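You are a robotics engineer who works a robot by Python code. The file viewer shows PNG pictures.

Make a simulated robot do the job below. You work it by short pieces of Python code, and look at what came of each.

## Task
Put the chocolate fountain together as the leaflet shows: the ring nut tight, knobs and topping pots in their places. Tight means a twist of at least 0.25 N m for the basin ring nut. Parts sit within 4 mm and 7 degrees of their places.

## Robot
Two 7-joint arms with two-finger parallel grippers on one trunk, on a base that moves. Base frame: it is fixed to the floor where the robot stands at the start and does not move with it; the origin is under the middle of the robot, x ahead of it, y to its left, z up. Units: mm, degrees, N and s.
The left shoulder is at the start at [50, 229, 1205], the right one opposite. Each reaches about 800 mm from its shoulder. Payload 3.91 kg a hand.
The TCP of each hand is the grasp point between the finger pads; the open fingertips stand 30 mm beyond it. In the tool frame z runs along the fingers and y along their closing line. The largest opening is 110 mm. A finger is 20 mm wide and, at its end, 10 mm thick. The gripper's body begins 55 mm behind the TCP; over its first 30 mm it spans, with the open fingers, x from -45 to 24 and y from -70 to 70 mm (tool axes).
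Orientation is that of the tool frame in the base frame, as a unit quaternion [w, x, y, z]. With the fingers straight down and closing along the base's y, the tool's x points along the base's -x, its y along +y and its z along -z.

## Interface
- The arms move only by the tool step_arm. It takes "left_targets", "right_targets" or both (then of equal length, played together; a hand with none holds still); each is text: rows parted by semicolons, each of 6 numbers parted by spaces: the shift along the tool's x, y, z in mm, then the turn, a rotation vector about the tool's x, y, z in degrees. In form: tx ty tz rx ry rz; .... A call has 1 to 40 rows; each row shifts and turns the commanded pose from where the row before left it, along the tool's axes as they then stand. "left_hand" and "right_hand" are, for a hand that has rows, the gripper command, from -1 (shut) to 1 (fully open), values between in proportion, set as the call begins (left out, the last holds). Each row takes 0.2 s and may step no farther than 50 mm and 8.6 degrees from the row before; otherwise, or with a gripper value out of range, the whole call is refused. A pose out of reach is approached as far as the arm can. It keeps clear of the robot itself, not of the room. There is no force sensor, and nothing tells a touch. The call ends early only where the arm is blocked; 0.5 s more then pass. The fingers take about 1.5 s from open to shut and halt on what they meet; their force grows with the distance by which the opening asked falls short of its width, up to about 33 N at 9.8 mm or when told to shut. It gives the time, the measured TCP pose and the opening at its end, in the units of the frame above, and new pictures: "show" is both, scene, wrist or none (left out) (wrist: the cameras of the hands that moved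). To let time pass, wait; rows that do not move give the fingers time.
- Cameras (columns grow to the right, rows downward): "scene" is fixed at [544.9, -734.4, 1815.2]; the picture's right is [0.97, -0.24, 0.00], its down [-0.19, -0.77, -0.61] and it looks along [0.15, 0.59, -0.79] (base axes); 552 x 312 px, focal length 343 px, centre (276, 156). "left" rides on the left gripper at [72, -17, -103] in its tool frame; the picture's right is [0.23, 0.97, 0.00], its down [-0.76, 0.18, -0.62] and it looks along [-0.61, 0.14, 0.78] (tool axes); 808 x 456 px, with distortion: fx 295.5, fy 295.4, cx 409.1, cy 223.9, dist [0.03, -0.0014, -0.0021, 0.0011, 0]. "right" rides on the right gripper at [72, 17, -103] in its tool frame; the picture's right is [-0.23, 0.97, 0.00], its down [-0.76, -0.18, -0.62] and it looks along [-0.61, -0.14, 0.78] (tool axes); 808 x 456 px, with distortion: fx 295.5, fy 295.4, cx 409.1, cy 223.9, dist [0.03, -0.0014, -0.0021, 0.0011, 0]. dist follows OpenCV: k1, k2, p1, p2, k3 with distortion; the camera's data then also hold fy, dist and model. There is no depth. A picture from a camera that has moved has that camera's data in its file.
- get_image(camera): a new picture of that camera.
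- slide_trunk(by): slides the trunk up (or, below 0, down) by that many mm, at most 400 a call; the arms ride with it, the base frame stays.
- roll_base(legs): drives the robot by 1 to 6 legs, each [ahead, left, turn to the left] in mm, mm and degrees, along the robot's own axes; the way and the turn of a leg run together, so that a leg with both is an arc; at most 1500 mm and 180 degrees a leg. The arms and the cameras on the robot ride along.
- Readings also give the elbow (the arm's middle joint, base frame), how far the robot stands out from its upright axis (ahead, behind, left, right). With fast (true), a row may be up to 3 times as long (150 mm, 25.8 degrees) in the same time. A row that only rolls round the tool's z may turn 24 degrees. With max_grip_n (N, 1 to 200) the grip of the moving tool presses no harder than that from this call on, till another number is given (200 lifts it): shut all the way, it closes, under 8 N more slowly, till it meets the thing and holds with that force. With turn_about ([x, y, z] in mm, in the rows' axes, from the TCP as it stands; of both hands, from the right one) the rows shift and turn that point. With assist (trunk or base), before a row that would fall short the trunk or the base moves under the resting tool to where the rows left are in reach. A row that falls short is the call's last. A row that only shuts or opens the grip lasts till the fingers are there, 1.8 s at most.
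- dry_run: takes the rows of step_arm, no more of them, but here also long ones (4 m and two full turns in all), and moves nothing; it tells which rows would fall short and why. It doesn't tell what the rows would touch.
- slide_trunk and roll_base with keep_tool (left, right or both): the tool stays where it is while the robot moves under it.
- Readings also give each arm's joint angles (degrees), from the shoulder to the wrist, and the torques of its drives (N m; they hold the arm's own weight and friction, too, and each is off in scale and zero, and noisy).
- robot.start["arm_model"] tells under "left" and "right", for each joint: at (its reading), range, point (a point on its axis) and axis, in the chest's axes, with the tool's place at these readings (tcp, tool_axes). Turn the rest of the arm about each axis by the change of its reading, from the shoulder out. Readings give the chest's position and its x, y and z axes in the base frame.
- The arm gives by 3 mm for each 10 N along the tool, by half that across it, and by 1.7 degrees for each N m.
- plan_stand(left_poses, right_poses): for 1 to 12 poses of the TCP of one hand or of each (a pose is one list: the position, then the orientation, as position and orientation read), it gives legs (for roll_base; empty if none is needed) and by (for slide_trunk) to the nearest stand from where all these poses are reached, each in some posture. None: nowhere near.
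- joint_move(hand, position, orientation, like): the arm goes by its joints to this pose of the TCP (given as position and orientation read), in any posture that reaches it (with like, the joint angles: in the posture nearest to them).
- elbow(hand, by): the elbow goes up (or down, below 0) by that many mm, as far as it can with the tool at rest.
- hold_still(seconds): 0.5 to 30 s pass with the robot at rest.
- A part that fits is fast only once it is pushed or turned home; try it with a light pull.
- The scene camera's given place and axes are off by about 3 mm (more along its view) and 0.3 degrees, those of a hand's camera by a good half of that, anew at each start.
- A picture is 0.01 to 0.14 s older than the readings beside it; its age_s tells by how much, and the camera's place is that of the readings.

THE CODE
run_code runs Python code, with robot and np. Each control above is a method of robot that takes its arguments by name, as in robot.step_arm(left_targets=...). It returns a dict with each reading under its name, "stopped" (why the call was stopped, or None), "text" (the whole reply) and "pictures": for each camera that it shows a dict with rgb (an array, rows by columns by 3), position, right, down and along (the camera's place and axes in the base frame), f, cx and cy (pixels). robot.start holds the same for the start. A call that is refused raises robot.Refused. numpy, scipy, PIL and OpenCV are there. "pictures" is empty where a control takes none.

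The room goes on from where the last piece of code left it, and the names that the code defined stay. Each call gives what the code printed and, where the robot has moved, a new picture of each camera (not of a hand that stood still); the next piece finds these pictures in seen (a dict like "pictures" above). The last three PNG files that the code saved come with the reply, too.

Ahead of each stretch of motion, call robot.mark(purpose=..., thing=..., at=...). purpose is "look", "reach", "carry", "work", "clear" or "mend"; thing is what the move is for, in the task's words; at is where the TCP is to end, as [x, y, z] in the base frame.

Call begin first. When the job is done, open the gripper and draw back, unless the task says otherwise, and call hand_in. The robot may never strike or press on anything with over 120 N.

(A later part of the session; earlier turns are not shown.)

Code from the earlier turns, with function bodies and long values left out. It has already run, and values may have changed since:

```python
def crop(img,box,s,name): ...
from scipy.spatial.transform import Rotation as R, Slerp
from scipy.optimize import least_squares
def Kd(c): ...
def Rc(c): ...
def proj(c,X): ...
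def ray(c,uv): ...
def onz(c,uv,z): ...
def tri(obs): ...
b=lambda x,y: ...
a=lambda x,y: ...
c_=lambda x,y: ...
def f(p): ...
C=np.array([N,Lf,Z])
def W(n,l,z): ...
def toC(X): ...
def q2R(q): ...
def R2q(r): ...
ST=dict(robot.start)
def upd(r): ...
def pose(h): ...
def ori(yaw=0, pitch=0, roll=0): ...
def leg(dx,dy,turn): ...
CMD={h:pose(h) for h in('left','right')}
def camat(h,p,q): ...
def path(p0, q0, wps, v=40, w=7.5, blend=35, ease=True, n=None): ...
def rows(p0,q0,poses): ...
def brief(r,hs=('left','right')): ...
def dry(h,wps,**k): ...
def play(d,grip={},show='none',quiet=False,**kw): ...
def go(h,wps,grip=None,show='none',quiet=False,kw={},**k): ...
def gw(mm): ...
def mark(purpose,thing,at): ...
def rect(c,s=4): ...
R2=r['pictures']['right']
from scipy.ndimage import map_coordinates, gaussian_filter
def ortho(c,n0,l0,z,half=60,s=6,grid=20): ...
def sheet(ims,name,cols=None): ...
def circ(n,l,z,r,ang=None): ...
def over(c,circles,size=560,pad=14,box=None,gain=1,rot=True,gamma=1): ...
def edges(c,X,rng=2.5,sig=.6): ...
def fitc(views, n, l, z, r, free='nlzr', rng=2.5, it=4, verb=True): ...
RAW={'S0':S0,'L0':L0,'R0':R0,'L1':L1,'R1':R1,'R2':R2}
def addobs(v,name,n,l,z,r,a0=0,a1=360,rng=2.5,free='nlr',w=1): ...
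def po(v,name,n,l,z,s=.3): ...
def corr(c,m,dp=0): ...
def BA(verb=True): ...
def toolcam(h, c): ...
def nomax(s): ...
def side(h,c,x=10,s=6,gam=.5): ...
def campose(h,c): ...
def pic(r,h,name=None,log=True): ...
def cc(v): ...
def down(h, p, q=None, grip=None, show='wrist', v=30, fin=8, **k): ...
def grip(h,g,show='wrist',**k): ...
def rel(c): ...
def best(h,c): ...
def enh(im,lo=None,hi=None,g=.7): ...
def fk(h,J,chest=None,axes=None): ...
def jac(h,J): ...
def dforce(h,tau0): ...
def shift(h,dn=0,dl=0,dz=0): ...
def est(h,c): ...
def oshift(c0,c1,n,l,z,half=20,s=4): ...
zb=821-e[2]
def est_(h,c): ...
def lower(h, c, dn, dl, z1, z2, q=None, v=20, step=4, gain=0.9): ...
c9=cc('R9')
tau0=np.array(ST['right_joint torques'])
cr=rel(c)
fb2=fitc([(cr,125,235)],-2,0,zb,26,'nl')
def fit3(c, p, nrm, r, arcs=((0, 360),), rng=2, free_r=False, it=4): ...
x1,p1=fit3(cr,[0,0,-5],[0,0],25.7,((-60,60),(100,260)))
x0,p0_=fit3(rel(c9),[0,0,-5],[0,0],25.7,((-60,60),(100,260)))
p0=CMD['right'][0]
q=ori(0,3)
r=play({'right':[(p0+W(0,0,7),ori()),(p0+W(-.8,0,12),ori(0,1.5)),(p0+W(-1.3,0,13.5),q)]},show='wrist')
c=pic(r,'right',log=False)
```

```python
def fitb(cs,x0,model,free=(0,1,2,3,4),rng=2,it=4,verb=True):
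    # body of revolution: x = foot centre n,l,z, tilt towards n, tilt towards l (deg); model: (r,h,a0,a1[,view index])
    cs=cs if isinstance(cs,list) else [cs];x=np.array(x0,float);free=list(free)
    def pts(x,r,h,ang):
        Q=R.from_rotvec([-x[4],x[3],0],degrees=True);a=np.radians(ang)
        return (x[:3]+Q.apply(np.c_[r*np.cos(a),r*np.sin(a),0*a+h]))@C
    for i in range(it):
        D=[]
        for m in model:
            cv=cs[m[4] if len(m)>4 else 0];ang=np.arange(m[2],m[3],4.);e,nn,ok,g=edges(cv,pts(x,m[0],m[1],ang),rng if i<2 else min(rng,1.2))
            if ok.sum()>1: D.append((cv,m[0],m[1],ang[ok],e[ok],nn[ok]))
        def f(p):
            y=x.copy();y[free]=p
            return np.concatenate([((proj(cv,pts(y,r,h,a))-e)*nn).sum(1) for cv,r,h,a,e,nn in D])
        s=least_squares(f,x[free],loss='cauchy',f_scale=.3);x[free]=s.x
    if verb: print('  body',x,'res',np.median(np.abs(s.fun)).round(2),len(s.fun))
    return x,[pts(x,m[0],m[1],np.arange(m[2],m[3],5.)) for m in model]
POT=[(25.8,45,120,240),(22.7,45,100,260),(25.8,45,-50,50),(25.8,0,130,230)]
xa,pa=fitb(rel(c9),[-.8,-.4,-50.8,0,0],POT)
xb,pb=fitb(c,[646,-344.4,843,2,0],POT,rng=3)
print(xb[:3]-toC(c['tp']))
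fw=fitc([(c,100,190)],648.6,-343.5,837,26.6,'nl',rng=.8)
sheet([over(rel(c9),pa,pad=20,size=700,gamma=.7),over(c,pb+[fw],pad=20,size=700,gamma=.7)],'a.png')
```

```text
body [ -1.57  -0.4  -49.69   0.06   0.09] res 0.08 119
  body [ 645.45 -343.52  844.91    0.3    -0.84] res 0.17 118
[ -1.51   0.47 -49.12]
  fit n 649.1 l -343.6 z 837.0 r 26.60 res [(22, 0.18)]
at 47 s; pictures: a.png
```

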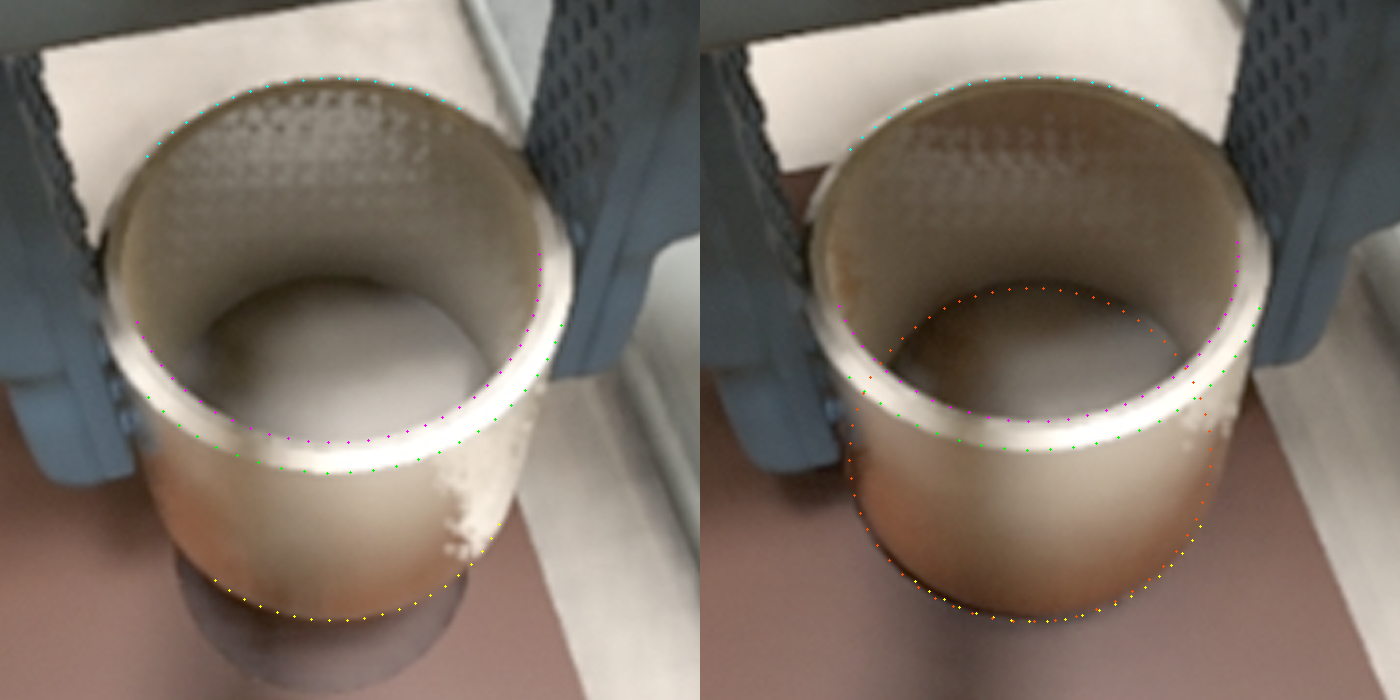

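```python
p0=CMD['right'][0];q=ori(0,4.4)
r=play({'right':[(p0+W(1.6,.8,-2),q),(p0+W(1.6,.8,-3.5),q)]},show='wrist');c=pic(r,'right',log=False);e=est('right',c)
fw=fitc([(c,110,250)],649.1,-343.5,837,26.6,'nl',rng=1.2)
sheet([enh(ortho(c,630,-343,837,30,14,5))],'a.png')
```

```text
right C [ 650.23 -343.69  889.5 ] err [ 0.41 -1.12  0.7 ] rot [-0.01  0.1  -0.33] grip 51.4 J [89.7, 32.3, -113.1, 83.7, -91.2, 64.1, -130.1]
t 47.6 chest [ 134.79 -141.28 1206.  ] stopped None
right cam-derived C [ 648.39 -342.4   891.06] err [-1.43  0.18  2.26] rot [-0.02  0.12 -0.35]
est [ 649.76 -343.57  890.22] err [-0.07 -0.99  1.42] fk-cam [ 2.25 -2.21 -0.96]
  fit n 649.6 l -342.5 z 837.0 r 26.60 res [(35, 0.18)]
at 48 s; pictures: scene, right, a.png
```

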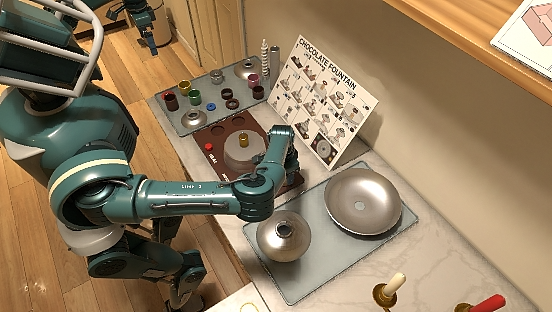

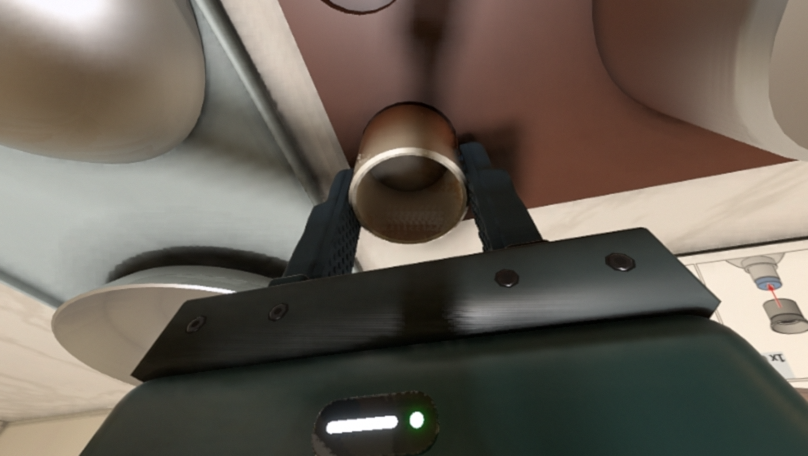

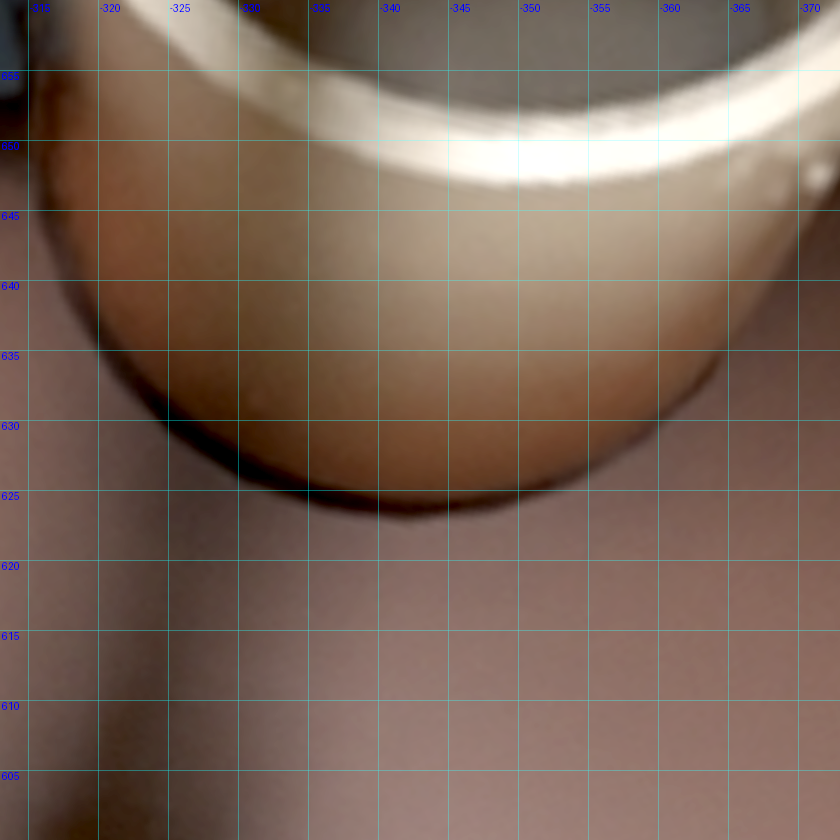

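```python
p0=CMD['right'][0];tau0=np.array(ST['right_joint torques'])
r=play({'right':[(p0+W(.3,.2,-3),q),(p0+W(.3,.2,-7),q),(p0+W(.3,.2,-12),q)]},show='wrist');c=pic(r,'right',log=False);e=est('right',c);dforce('right',tau0)
```

```text
right C [ 649.06 -341.59  877.8 ] err [-1.07  0.79  1.  ] rot [-0.15  0.01 -0.22] grip 51.4 J [88.4, 31.6, -113.4, 82.7, -92.0, 63.1, -129.9]
t 48.5 chest [ 134.82 -141.51 1206.  ] stopped None
right cam-derived C [ 649.09 -342.62  879.47] err [-1.04 -0.24  2.67] rot [-0.    0.04 -0.38]
est [ 649.64 -342.61  878.57] err [-0.49 -0.24  1.76] fk-cam [ 1.7  -1.02 -1.04]
hand pushes: F [1.57 1.33 0.15] M [-0.04  0.51  0.02]
at 49 s; pictures: scene, right
```

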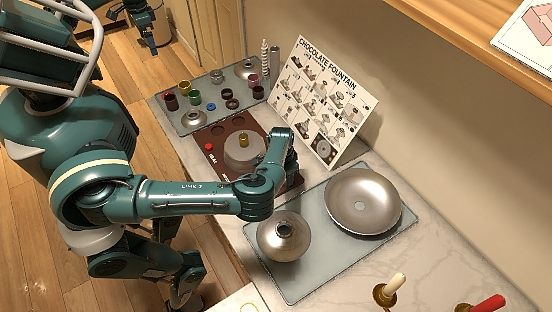

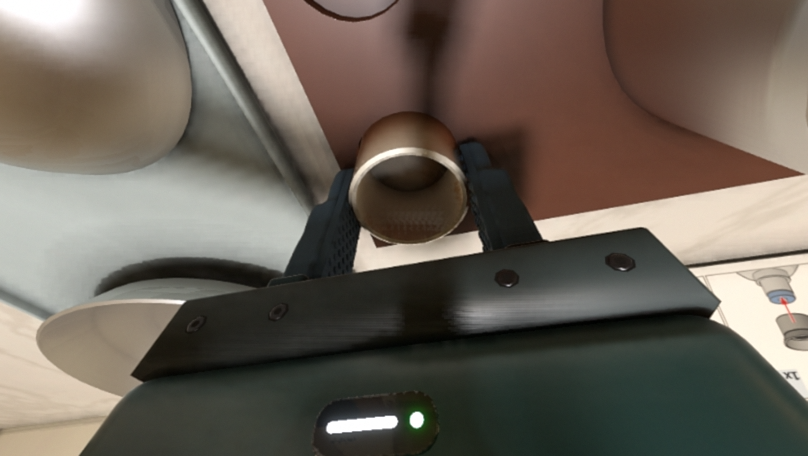

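```python
r=play({'right':[(shift('right',dz=-3.5),q)]},show='wrist');c=pic(r,'right',log=False);e=est('right',c);dforce('right',tau0)
print(ST['left_joint angles'],toC(CMD['left'][0]))
for yaw in (90,-90,60,-60,0):
    print(yaw);dry('left',[(W(563,187,930),ori(yaw)),(W(563,187,873),None),(W(563,187,950),None),(W(650,-19,950),ori(yaw)),(W(650,-19,878),None)])
```

```text
right C [ 649.31 -341.46  877.7 ] err [-0.82  0.91  4.4 ] rot [-0.09  0.35 -0.22] grip 51.4 J [88.2, 31.3, -113.3, 82.1, -91.6, 63.3, -130.4]
t 49.0 chest [ 132.53 -139.55 1205.8 ] stopped None
right cam-derived C [ 650.06 -342.09  878.54] err [-0.07  0.28  5.24] rot [-0.19  0.32 -0.34]
est [ 649.59 -341.6   878.02] err [-0.54  0.78  4.72] fk-cam [-0.66  0.85 -0.72]
hand pushes: F [ 2.2   2.53 -8.9 ] M [0.16 0.12 0.02]
[41.4, 85.1, -14.5, 122.1, 101.9, -114.7, 37.0] [ 466.62  234.21 1134.1 ]
90
23 every row is in reach
-90
23 every row is in reach
60
19 every row is in reach
-60
19 every row is in reach
0
17 every row is in reach
at 49 s; pictures: scene
```

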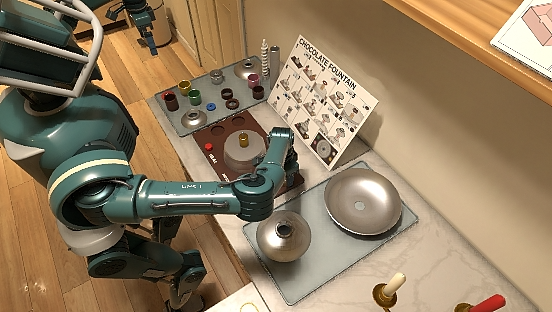

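```python
mark('clear','white topping pot',W(640,-560,1040))
r=play({'right':[(shift('right',dz=2.5),q)]},quiet=True)
r=grip('right',gw(76),show='none',quiet=True)
def both(wl,wr,gl=None,gr=None,show='wrist',**k):
    pl=path(*CMD['left'],wl,**k);pr=path(*CMD['right'],wr,**k);n=max(len(pl),len(pr))
    return play({'left':path(*CMD['left'],wl,n=n,**k),'right':path(*CMD['right'],wr,n=n,**k)},{'left':gl,'right':gr},show)
r=both([(W(560,190,985),ori(-45)),(W(563,187,935),None)],[(shift('right',dz=85),None),(W(680,-560,1030),ori(-15,10))],gl=gw(72))
c=pic(r,'left','L2');est('left',c);cR=pic(r,'right','R10')
xg,pg=fitb(c,[563.2,187,821,0,0],POT,free=(0,1,2))
sheet([over(c,pg,pad=20,size=700,gamma=.7)],'a.png')
```

```text
left C [564.06 187.66 932.6 ] err [ 1.06  0.66 -2.4 ] rot [-0.19  0.12  0.13] grip 72.1 J [37.8, 63.1, -40.3, 107.8, 70.4, -96.9, -8.2]
right C [ 678.61 -558.18 1032.3 ] err [-1.39  1.82  2.3 ] rot [ 0.08 -0.13 -0.18] grip 76.3 J [104.3, 53.5, -110.1, 75.5, -85.1, 75.5, -146.8]
t 52.5 chest [ 133.7  -139.85 1204.6 ] stopped None
left cam-derived C [564.24 188.89 934.1 ] err [ 1.24  1.89 -0.9 ] rot [-0.12  0.07  0.1 ]
est [564.27 187.99 933.37] err [ 1.27  0.99 -1.63] fk-cam [ 0.26 -1.47 -0.68]
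right cam-derived C [ 677.09 -558.87 1032.4 ] err [-2.91  1.13  2.4 ] rot [-0.06  0.   -0.1 ]
  body [563.2  188.48 825.38   0.     0.  ] res 0.07 120
at 52 s; pictures: scene, right, left, a.png
```

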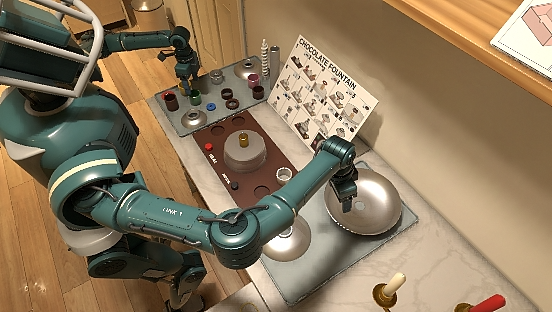

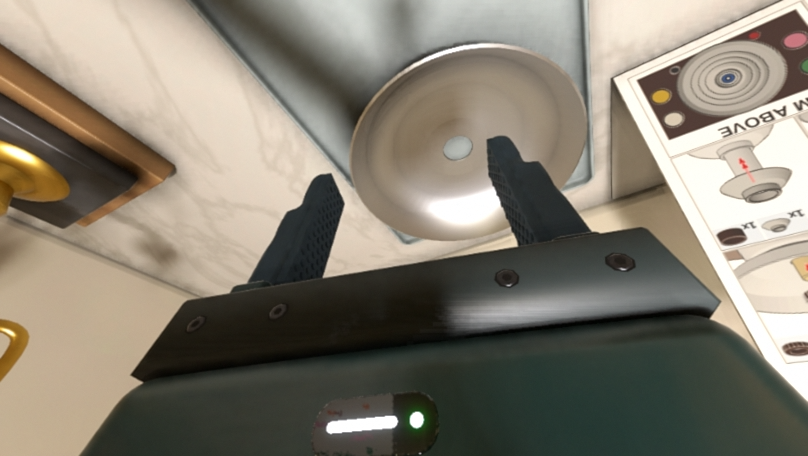

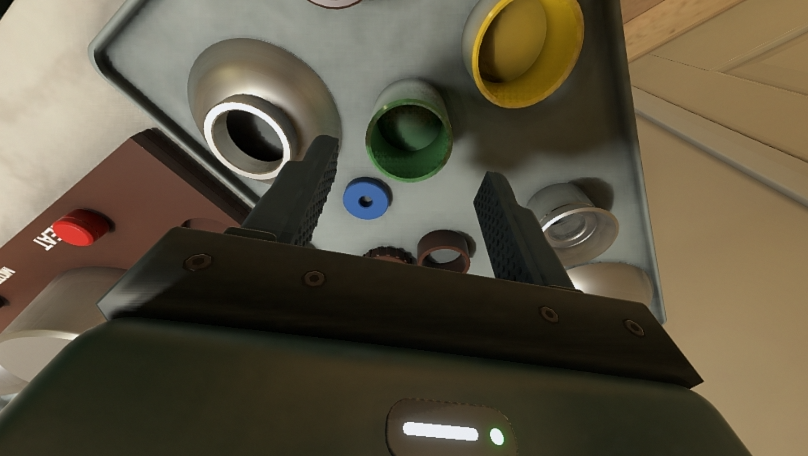

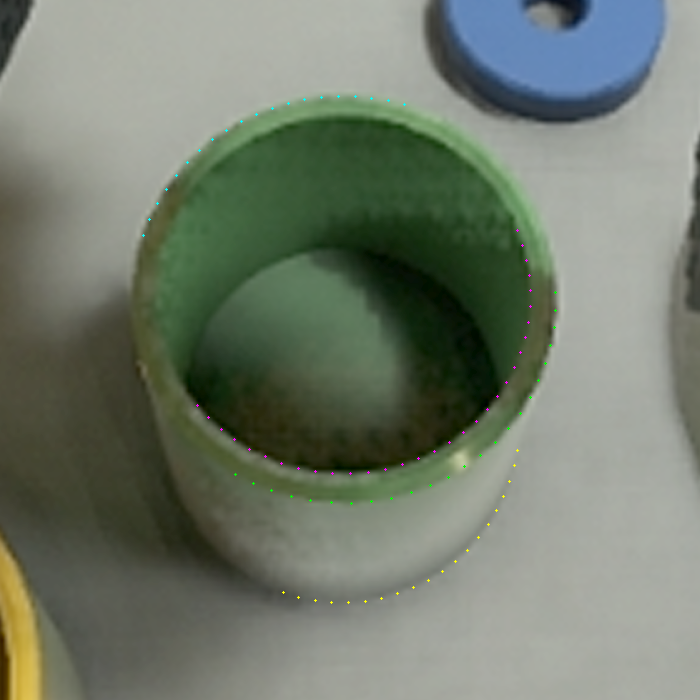

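```python
def POTM(y): return [(26,47,120+y,240+y),(23,47,100+y,260+y),(26,47,-50+y,50+y),(23,47,-50+y,50+y),(26,0,130+y,230+y)]
xg,pg=fitb(c,[563.2,187,821,0,0],POTM(-45),free=(0,1,2))
xg,pg=fitb(c,[563.2,187,821.5,0,0],POTM(-45),free=(0,1))
d=xg[:2]-toC(c['tp'])[:2];print(d)
mark('reach','green topping pot',W(563,187,868))
p=shift('left',d[0],d[1]);p[2]=869.5
r=down('left',p);c=pic(r,'left');est('left',c)
r=grip('left',-1,max_grip_n=200);c=pic(r,'left',log=False);e=est('left',c)
zb=821.5-e[2];print(zb)
mark('carry','green topping pot',W(650,-19,874))
wps=[(shift('left',dz=70),None),(W(640,10,935),None),(W(649.5,-18.5,905),None)]
r=go('left',wps,show='wrist',blend=40);c=pic(r,'left','L3');cr=rel(c);est('left',c)
xr,pr=fitb(cr,[0,0,zb,0,0],POTM(-45),free=(0,1,3,4))
fw=fitc([(c,110-45,250-45)],650,-19,837,26.6,'nl')
print('need',np.array(fw[:2])-toC(c['tp'])[:2]-xr[:2])
sheet([over(cr,pr,pad=20,size=700,gamma=.6),over(c,[fw],pad=20,size=700,gamma=.6)],'a.png')
```

```text
body [563.93 188.05 821.52   0.     0.  ] res 0.08 141
  body [563.94 188.05 821.5    0.     0.  ] res 0.16 141
[-0.3  -0.84]
left C [564.2  185.92 869.7 ] err [ 1.49 -0.24  0.2 ] rot [-0.19  0.12  0.13] grip 72.1 J [32.1, 60.8, -43.4, 103.5, 64.8, -88.7, -9.9]
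t 53.7 chest [ 133.7  -139.85 1204.5 ] stopped None
left cam-derived C [563.97 187.88 871.06] err [1.27 1.72 1.56] rot [-0.23  0.08  0.21]
est [563.84 187.01 869.81] err [1.14 0.85 0.31] fk-cam [-0.6  -0.64 -2.38]
left C [563.29 186.66 871.5 ] err [0.59 0.5  2.  ] rot [ 0.1  -0.06  0.25] grip 51.0 J [32.2, 60.9, -43.5, 103.8, 64.4, -88.8, -9.7]
t 54.8 chest [ 133.7  -139.85 1204.5 ] stopped None
left cam-derived C [563.52 187.63 870.75] err [0.82 1.48 1.25] rot [ 0.15 -0.05  0.05]
est [563.46 187.34 870.65] err [0.76 1.19 1.15] fk-cam [ 0.04  0.11 -1.05]
-49.15230259204657
left C [647.52 -18.71 905.3 ] err [-1.98 -0.21  0.3 ] rot [ 0.19 -0.12  0.25] grip 51.0 J [55.2, 26.4, -57.5, 85.0, 57.3, -100.5, 4.5]
t 57.0 chest [ 134.32 -140.49 1205.7 ] stopped None
left cam-derived C [648.66 -17.8  904.47] err [-0.84  0.7  -0.53] rot [ 0.15 -0.06  0.24]
est [648.18 -18.27 905.15] err [-1.32  0.23  0.15] fk-cam [-0.31 -0.5   1.22]
  body [  1.94  -0.5  -49.15  -1.64  -0.25] res 0.37 110
  fit n 650.6 l -19.8 z 837.0 r 26.60 res [(21, 0.45)]
need [-0.03 -1.51]
at 57 s; pictures: scene, left, a.png
```

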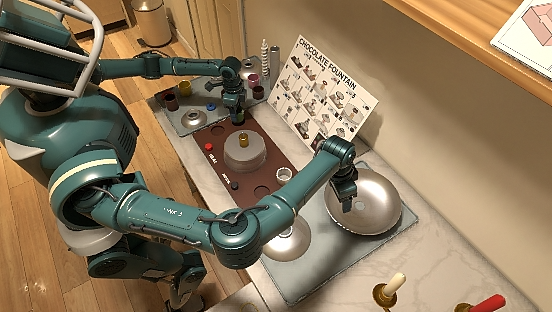

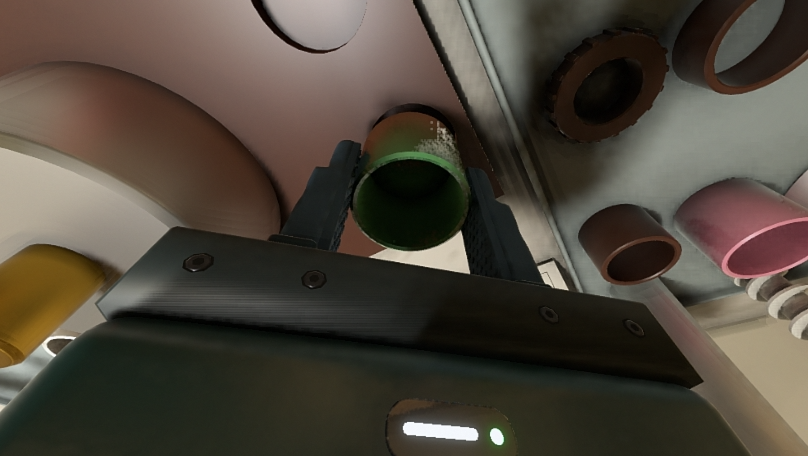

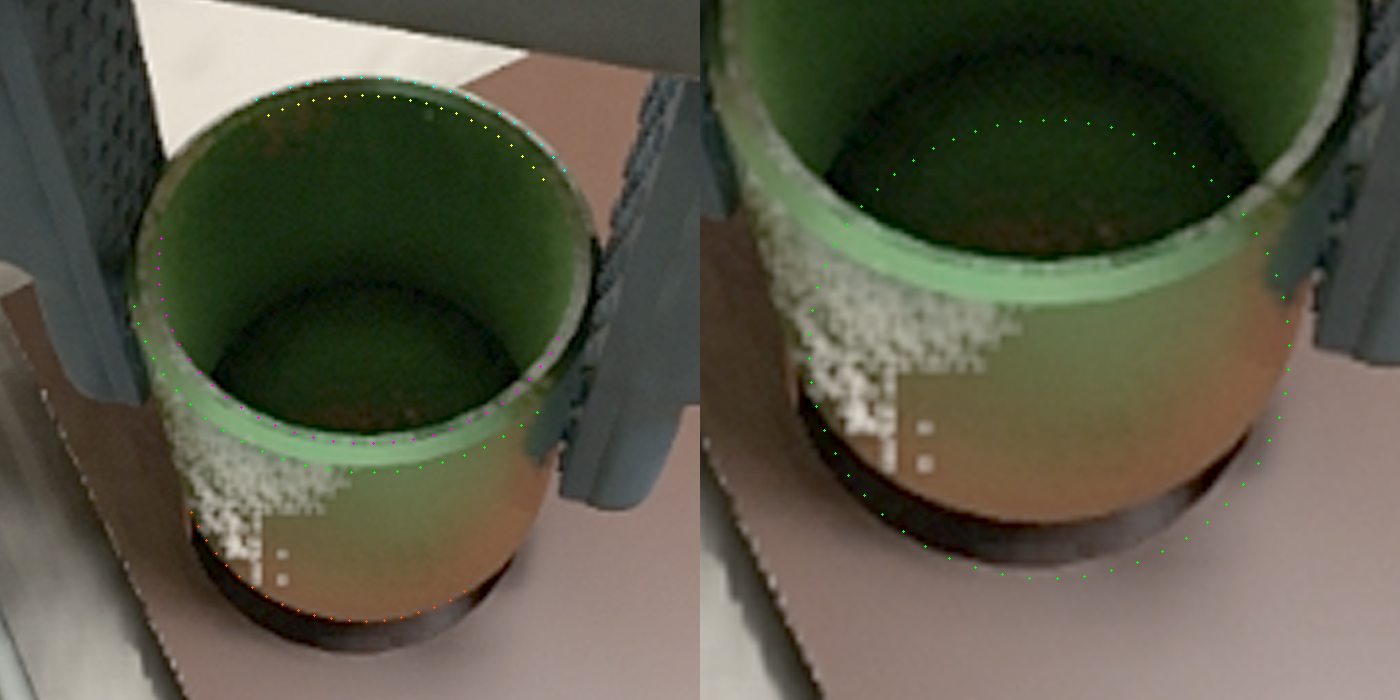

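```python
def score(c,X,sig=.6):
    p=proj(c,X);t=np.gradient(p,axis=0);t/=np.linalg.norm(t,axis=1)[:,None];nn=np.c_[t[:,1],-t[:,0]]
    key='_g%g'%sig
    if key not in c: c[key]=gaussian_filter(np.sqrt(c['rgb'].astype(float))*16,(sig,sig,0))
    V=[np.stack([map_coordinates(c[key][...,k],[Q[:,1],Q[:,0]],order=1,mode='nearest') for k in range(3)],-1) for Q in(p+.6*nn,p-.6*nn)]
    return np.sqrt(np.linalg.norm(V[0]-V[1],axis=1))
def find(c,n,l,model,span=4,st=.5,verb=True):
    # model: (r,z,a0,a1) circles on one upright axis
    best_=[]
    for dn in np.arange(-span,span+.01,st):
        for dl in np.arange(-span,span+.01,st):
            best_.append((np.concatenate([score(c,circ(n+dn,l+dl,m[1],m[0],np.arange(m[2],m[3],6.))) for m in model]).mean(),n+dn,l+dl))
    s,n1,l1=max(best_)
    x,p=fitb(c,[n1,l1,0,0,0],model,free=(0,1),rng=1,it=2,verb=False)
    if verb: print('  found',x[:2],'score %.1f'%s)
    return x[:2],p
w,pw=find(c,651,-19,[(26.6,837,120-45,240-45)])
w2,_=find(c,561,-18,[(26.6,837,-45-90,-45+40)])
xr,pr=find(cr,0,0,[(m[0],m[1]+zb,m[2],m[3]) for m in POTM(-45)])
xr2,pr=fitb(cr,[xr[0],xr[1],zb,0,0],POTM(-45),rng=1.2)
print('need',w-toC(c['tp'])[:2]-xr)
sheet([over(cr,pr,pad=20,size=700,gamma=.6),over(c,pw,pad=20,size=700,gamma=.6)],'a.png')
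```

```text
found [652.57 -18.39] score 6.7
  found [562.09 -18.77] score 8.8
  found [ 1.31 -0.63] score 6.8
  body [  1.65  -0.54 -48.98  -0.56  -0.11] res 0.21 139
need [2.61 0.04]
at 57 s; pictures: a.png
```

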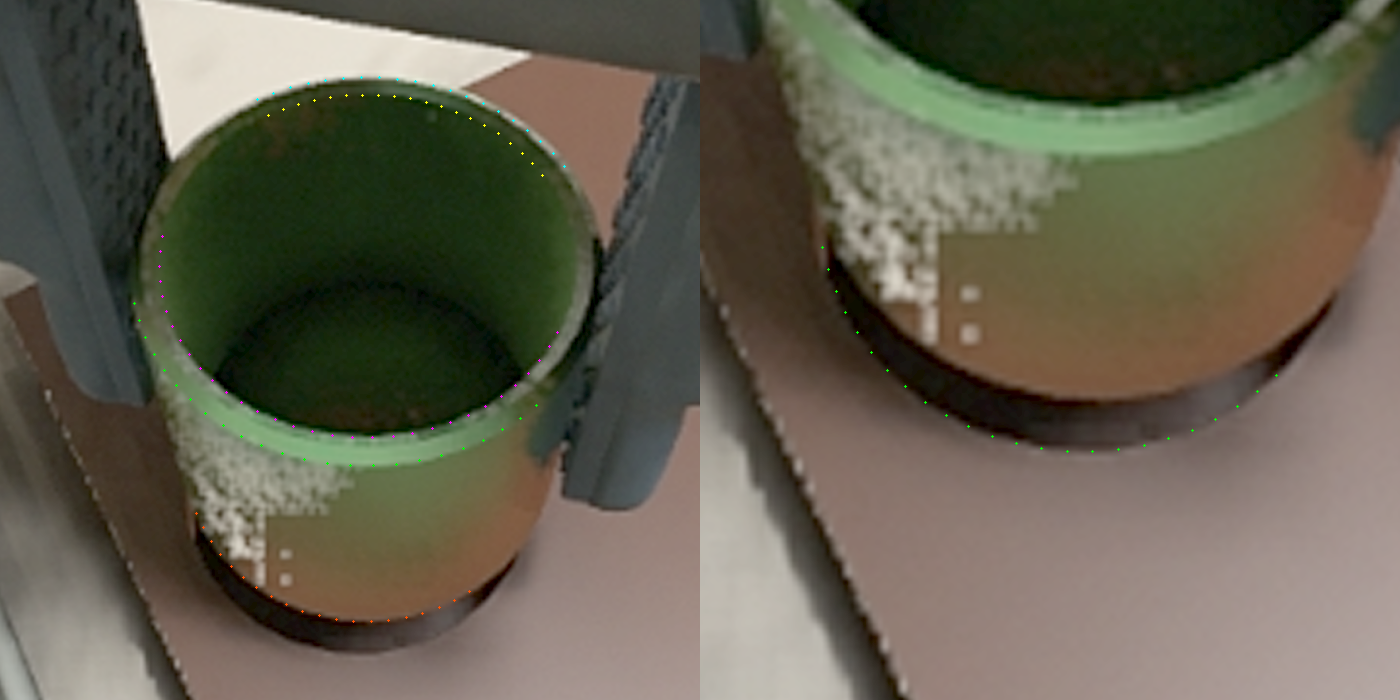

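```python
off=np.array([1.5,-.6])
def potcheck(h,c,w0,off,y,zb):
    w,pw=find(c,w0[0],w0[1],[(26.6,837,120+y,240+y)],span=2.5)
    tp=toC(c['tp']);need=w-tp[:2]-off;print('need',need,'foot z',tp[2]+zb)
    sheet([over(c,pw+[circ(tp[0]+off[0],tp[1]+off[1],tp[2]+zb,26,np.arange(120+y,240+y,5.))],pad=10,size=800,gamma=.6)],'a.png');return need
p=shift('left',2.3,0,-14)
r=play({'left':[(shift('left',2,0,-7),CMD['left'][1]),(p,CMD['left'][1])]},show='wrist');c=pic(r,'left',log=False);est('left',c)
need=potcheck('left',c,(652,-18.5),off,-45,zb)
```

```text
left C [651.29 -18.22 891.  ] err [-0.51  0.28  0.  ] rot [ 0.19 -0.12  0.25] grip 51.0 J [54.3, 25.9, -58.1, 83.3, 56.3, -98.6, 3.7]
t 57.8 chest [ 134.26 -140.36 1205.7 ] stopped None
left cam-derived C [649.29 -16.05 890.45] err [-2.51  2.45 -0.55] rot [ 0.15 -0.05  0.06]
est [650.38 -17.7  890.9 ] err [-1.42  0.8  -0.1 ] fk-cam [ 1.27 -2.8   0.81]
  found [651.3  -16.08] score 7.6
need [0.51 0.57] foot z 841.2967069016706
at 58 s; pictures: scene, left, a.png
```

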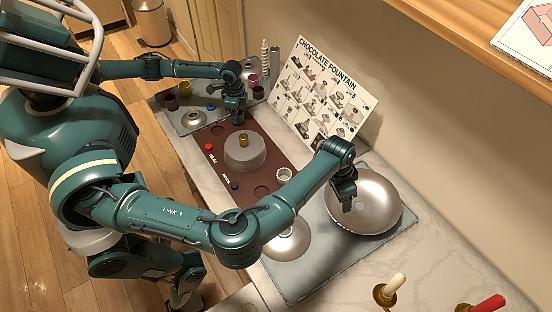

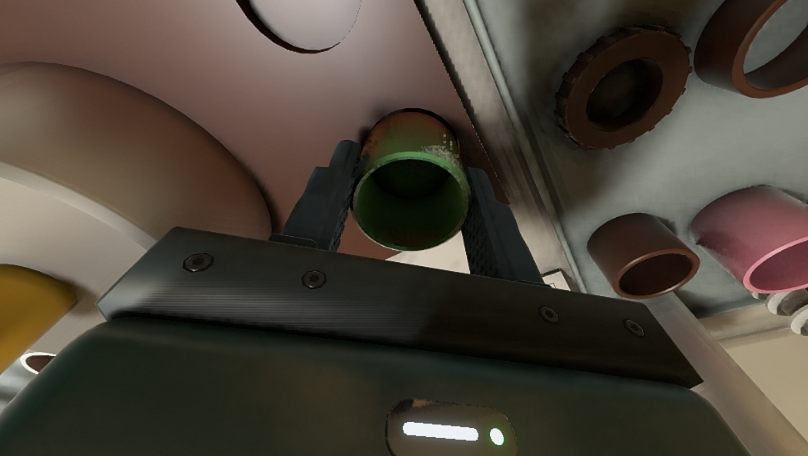

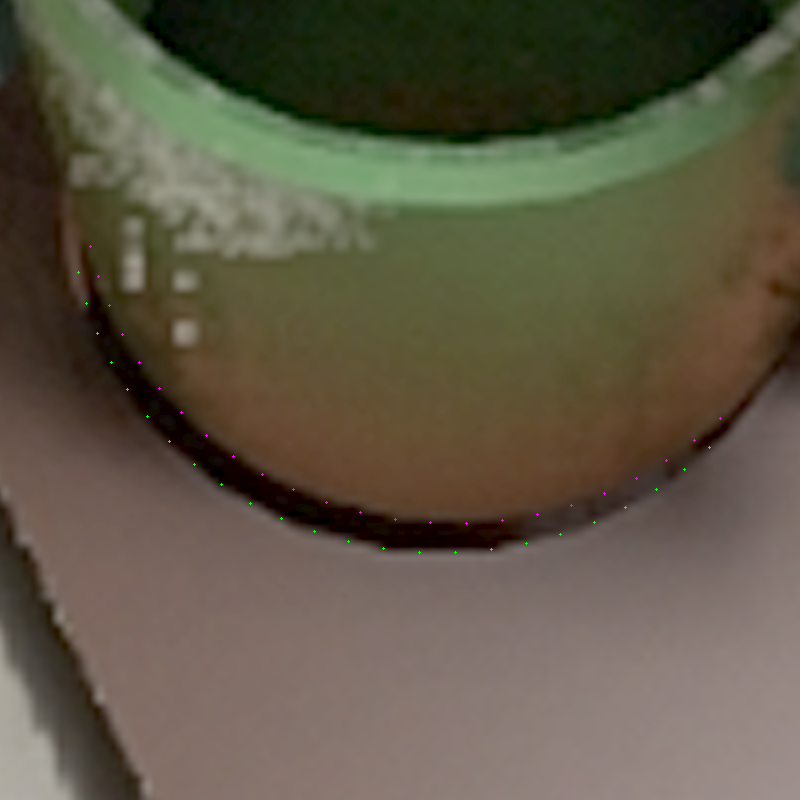

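```python
def sink(h,need,dz,step=4.5,show='wrist'):
    p0,q=CMD[h];tau0=np.array(ST[h+'_joint torques']);n=int(np.ceil(dz/step))
    ps=[(p0+W(need[0],need[1],-z),q) for z in np.r_[1.5,np.linspace(1.5,dz,n+1)[1:]]]
    r=play({h:ps},show=show);c=pic(r,h,log=False);e=est(h,c);dforce(h,tau0);return c,e
c,e=sink('left',need,17)
print('foot',e[2]+zb)
```

```text
left C [651.84 -17.56 877.3 ] err [-0.47  0.37  3.3 ] rot [ 0.19 -0.12  0.25] grip 51.0 J [53.3, 25.6, -58.6, 81.8, 55.4, -96.8, 2.8]
t 59.1 chest [ 133.88 -140.23 1205.1 ] stopped None
left cam-derived C [650.05 -16.93 875.26] err [-2.26  1.    1.26] rot [ 0.11 -0.21  0.03]
est [651.12 -17.42 876.38] err [-1.19  0.51  2.38] fk-cam [ 1.44 -0.84  1.32]
hand pushes: F [ 4.06 -2.89 -4.2 ] M [ 0.39  0.81 -0.14]
foot 827.2288408180788
at 59 s; pictures: scene, left
```

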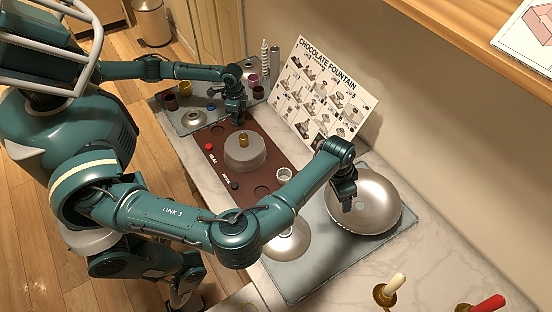

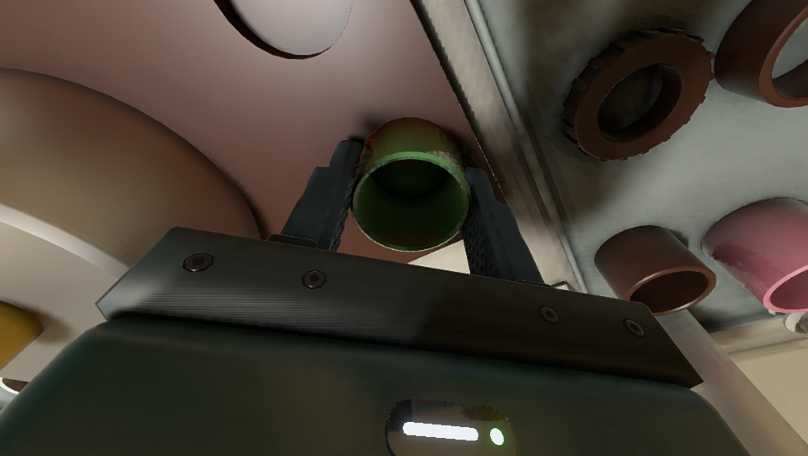

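```python
c3=cc('L3');s0=cc('S0')
wp,pp_=find(c3,822,143,[(26,868.5,-200,-20),(23,868.5,-200,-20)],span=6,st=1)
wps_,pps=find(s0,822,143,[(23,868.5,0,360)],span=6,st=1)
sheet([ortho(x,850,150,821.5,130,3,20) for x in(s0,c3,cc('R1'),cc('R0'))],'a.png',2)
crop(np.rot90(R2['rgb'],2).copy(),(0,260,200,456),5,'b.png')
crop(RAW['S0']['rgb'],(225,30,295,110),12,'c.png')
```

```text
found [818.34 144.11] score 7.1
  found [814.63 143.09] score 8.6
at 59 s; pictures: a.png, b.png, c.png
```

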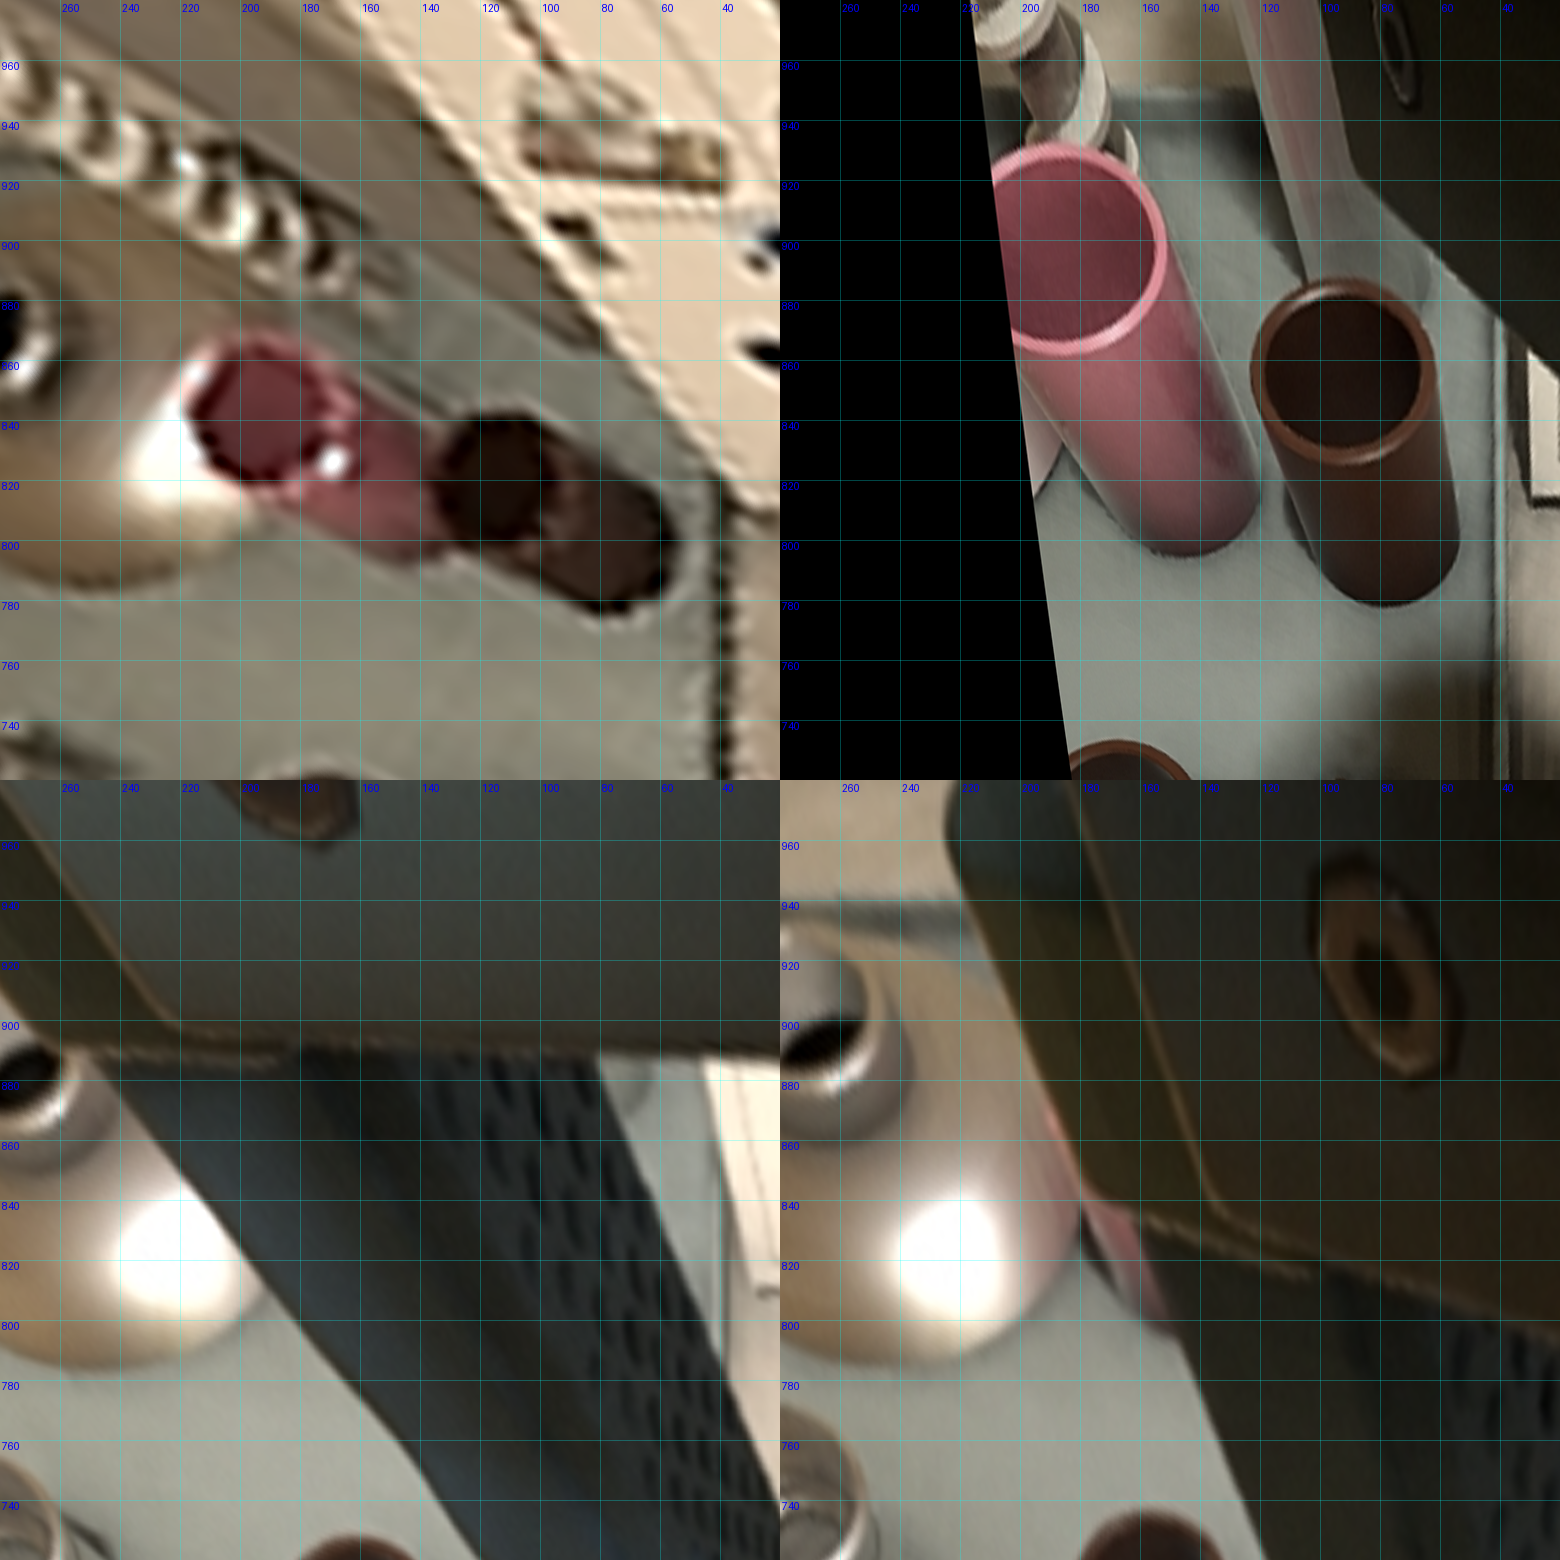

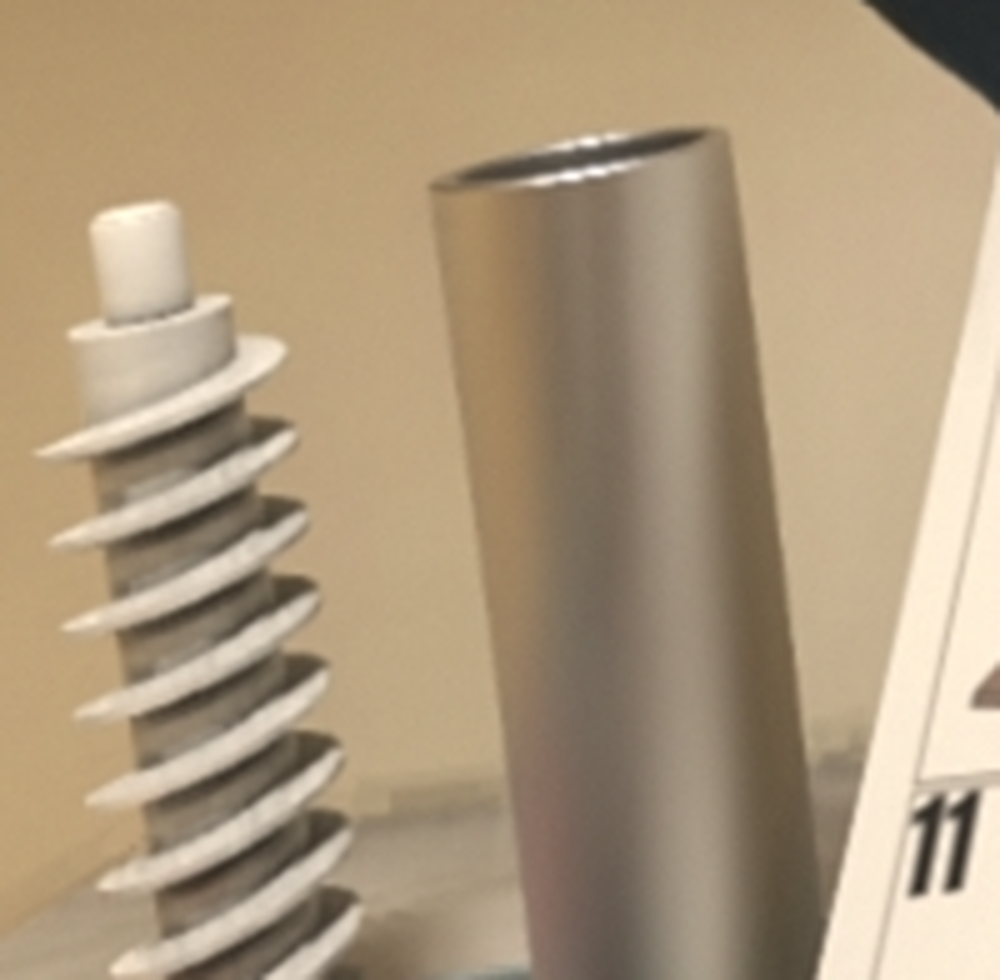

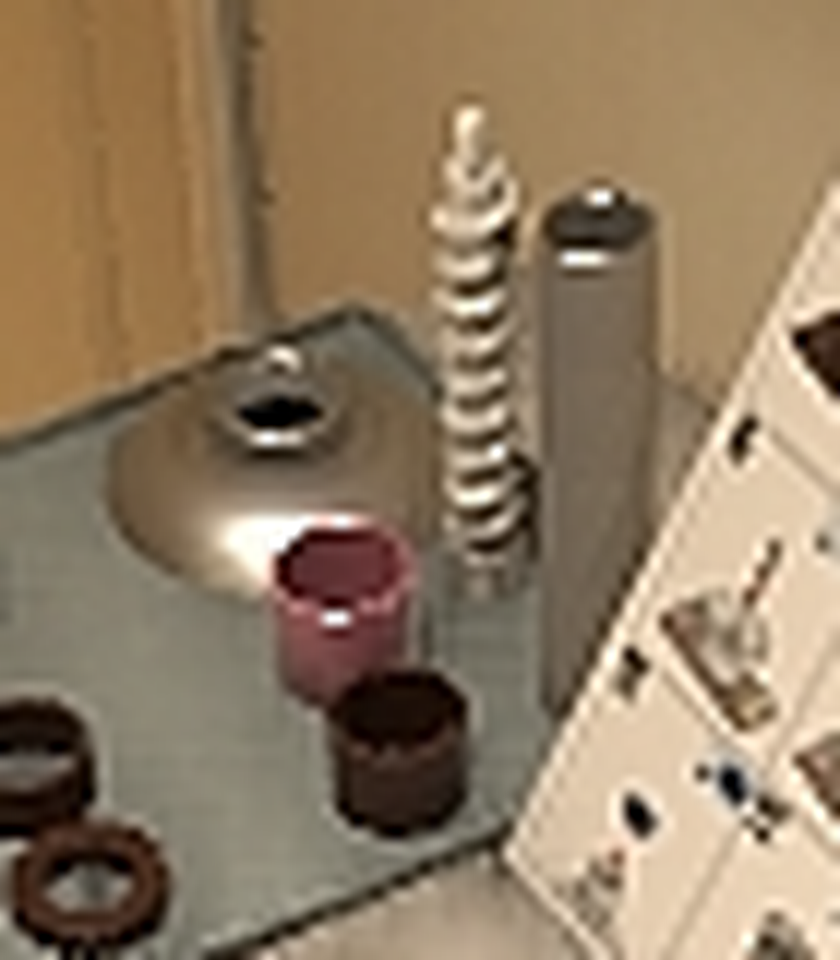

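```python
def fw_(y): return np.array([np.cos(np.radians(y)),np.sin(np.radians(y))])
mark('clear','green topping pot',W(650,-19,940))
r=play({'left':[(shift('left',dz=1.5),CMD['left'][1])]},quiet=True)
r=grip('left',gw(64),show='none',quiet=True)
qp=ori(-50,30);gp=np.array([816.5,144])-13*fw_(-50)
wps=[(shift('left',dz=65),None),(W(gp[0]-25,gp[1]+10,945),qp),(W(gp[0],gp[1],920),qp)]
dry('left',wps+[(W(gp[0],gp[1],868),qp),(W(gp[0],gp[1],940),qp),(W(553,-8,930),qp),(W(553,-8,873),qp)])
mark('reach','pink topping pot',W(gp[0],gp[1],868))
r=go('left',wps,show='wrist');c=pic(r,'left','L4');est('left',c)
w,pw=find(c,816.5,144,[(m[0],m[1]+821.5,m[2],m[3]) for m in POTM(-50)])
sheet([over(c,pw,pad=40,size=700,gamma=.6)],'a.png')
```

```text
20 every row is in reach
left C [806.4  152.21 919.7 ] err [-1.74 -1.75 -0.3 ] rot [ 0.04  0.03 -0.08] grip 64.2 J [60.0, 31.7, -39.2, 44.3, 71.4, -72.6, -50.1]
t 62.4 chest [ 134.39 -140.3  1204.9 ] stopped None
left cam-derived C [806.53 154.37 919.94] err [-1.61  0.41 -0.06] rot [-0.07 -0.03  0.06]
est [806.73 152.99 919.88] err [-1.41 -0.97 -0.12] fk-cam [ 0.74 -1.96  0.06]
  found [817.31 143.05] score 6.1
at 62 s; pictures: scene, left, a.png
```

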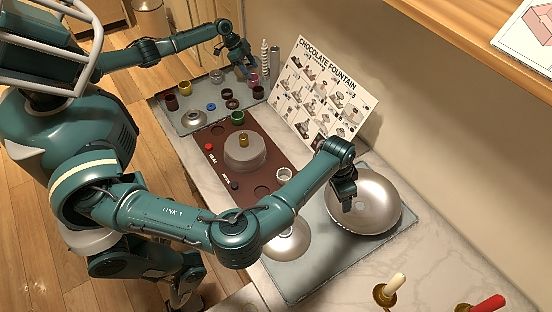

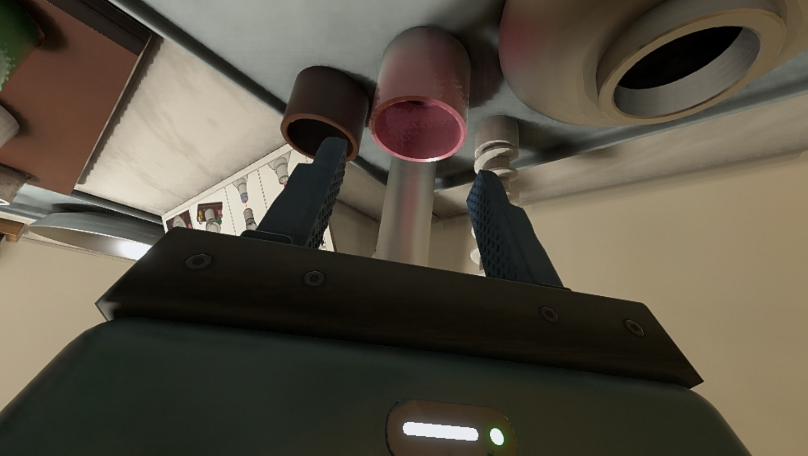

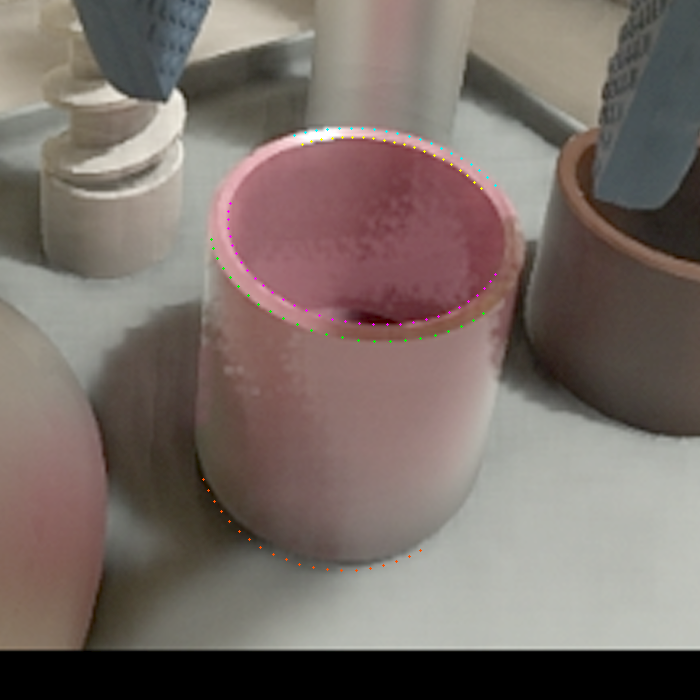

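```python
d=w-toC(c['tp'])[:2]-13*fw_(-50);print(d)
p=shift('left',d[0]-.3,d[1]);p[2]=868
r=down('left',p,v=20);c=pic(r,'left','L5');est('left',c)
r=grip('left',-1);c=pic(r,'left',log=False);e=est('left',c)
zb=821.5-e[2];print(zb);cr=rel(c);o0=13*fw_(-50)
off,pr=find(cr,o0[0],o0[1],[(25.8,zb,130-50,230-50)],span=3)
xr,pr2=fitb(cr,[off[0],off[1],zb,0,0],POTM(-50),rng=1.5)
sheet([over(cr,pr2+pr,pad=30,size=700,gamma=.6)],'a.png')
```

```text
[ 2.42 -1.36]
left C [809.11 151.17 866.7 ] err [-1.16 -1.43 -1.3 ] rot [-0.05 -0.04  0.04] grip 64.2 J [58.9, 27.2, -38.6, 33.7, 71.3, -66.9, -57.5]
t 63.9 chest [ 134.39 -140.3  1204.9 ] stopped None
left cam-derived C [809.31 152.35 866.72] err [-0.96 -0.25 -1.28] rot [0.05 0.08 0.08]
est [809.35 151.77 866.77] err [-0.91 -0.83 -1.23] fk-cam [ 0.34 -0.55  0.15]
left C [809.26 151.01 866.8 ] err [-1.   -1.59 -1.2 ] rot [-0.05 -0.04  0.04] grip 50.5 J [58.9, 27.2, -38.6, 33.7, 71.3, -66.9, -57.6]
t 64.9 chest [ 134.39 -140.3  1204.9 ] stopped None
left cam-derived C [809.47 152.15 866.88] err [-0.8  -0.44 -1.12] rot [0.05 0.04 0.06]
est [809.45 151.66 866.83] err [-0.82 -0.94 -1.17] fk-cam [ 0.14 -0.35 -0.07]
-45.33128642095107
  found [ 10.47 -11.3 ] score 4.2
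  body [ 10.81 -11.55 -45.23  -0.42   0.67] res 0.26 131
at 65 s; pictures: scene, left, a.png
```

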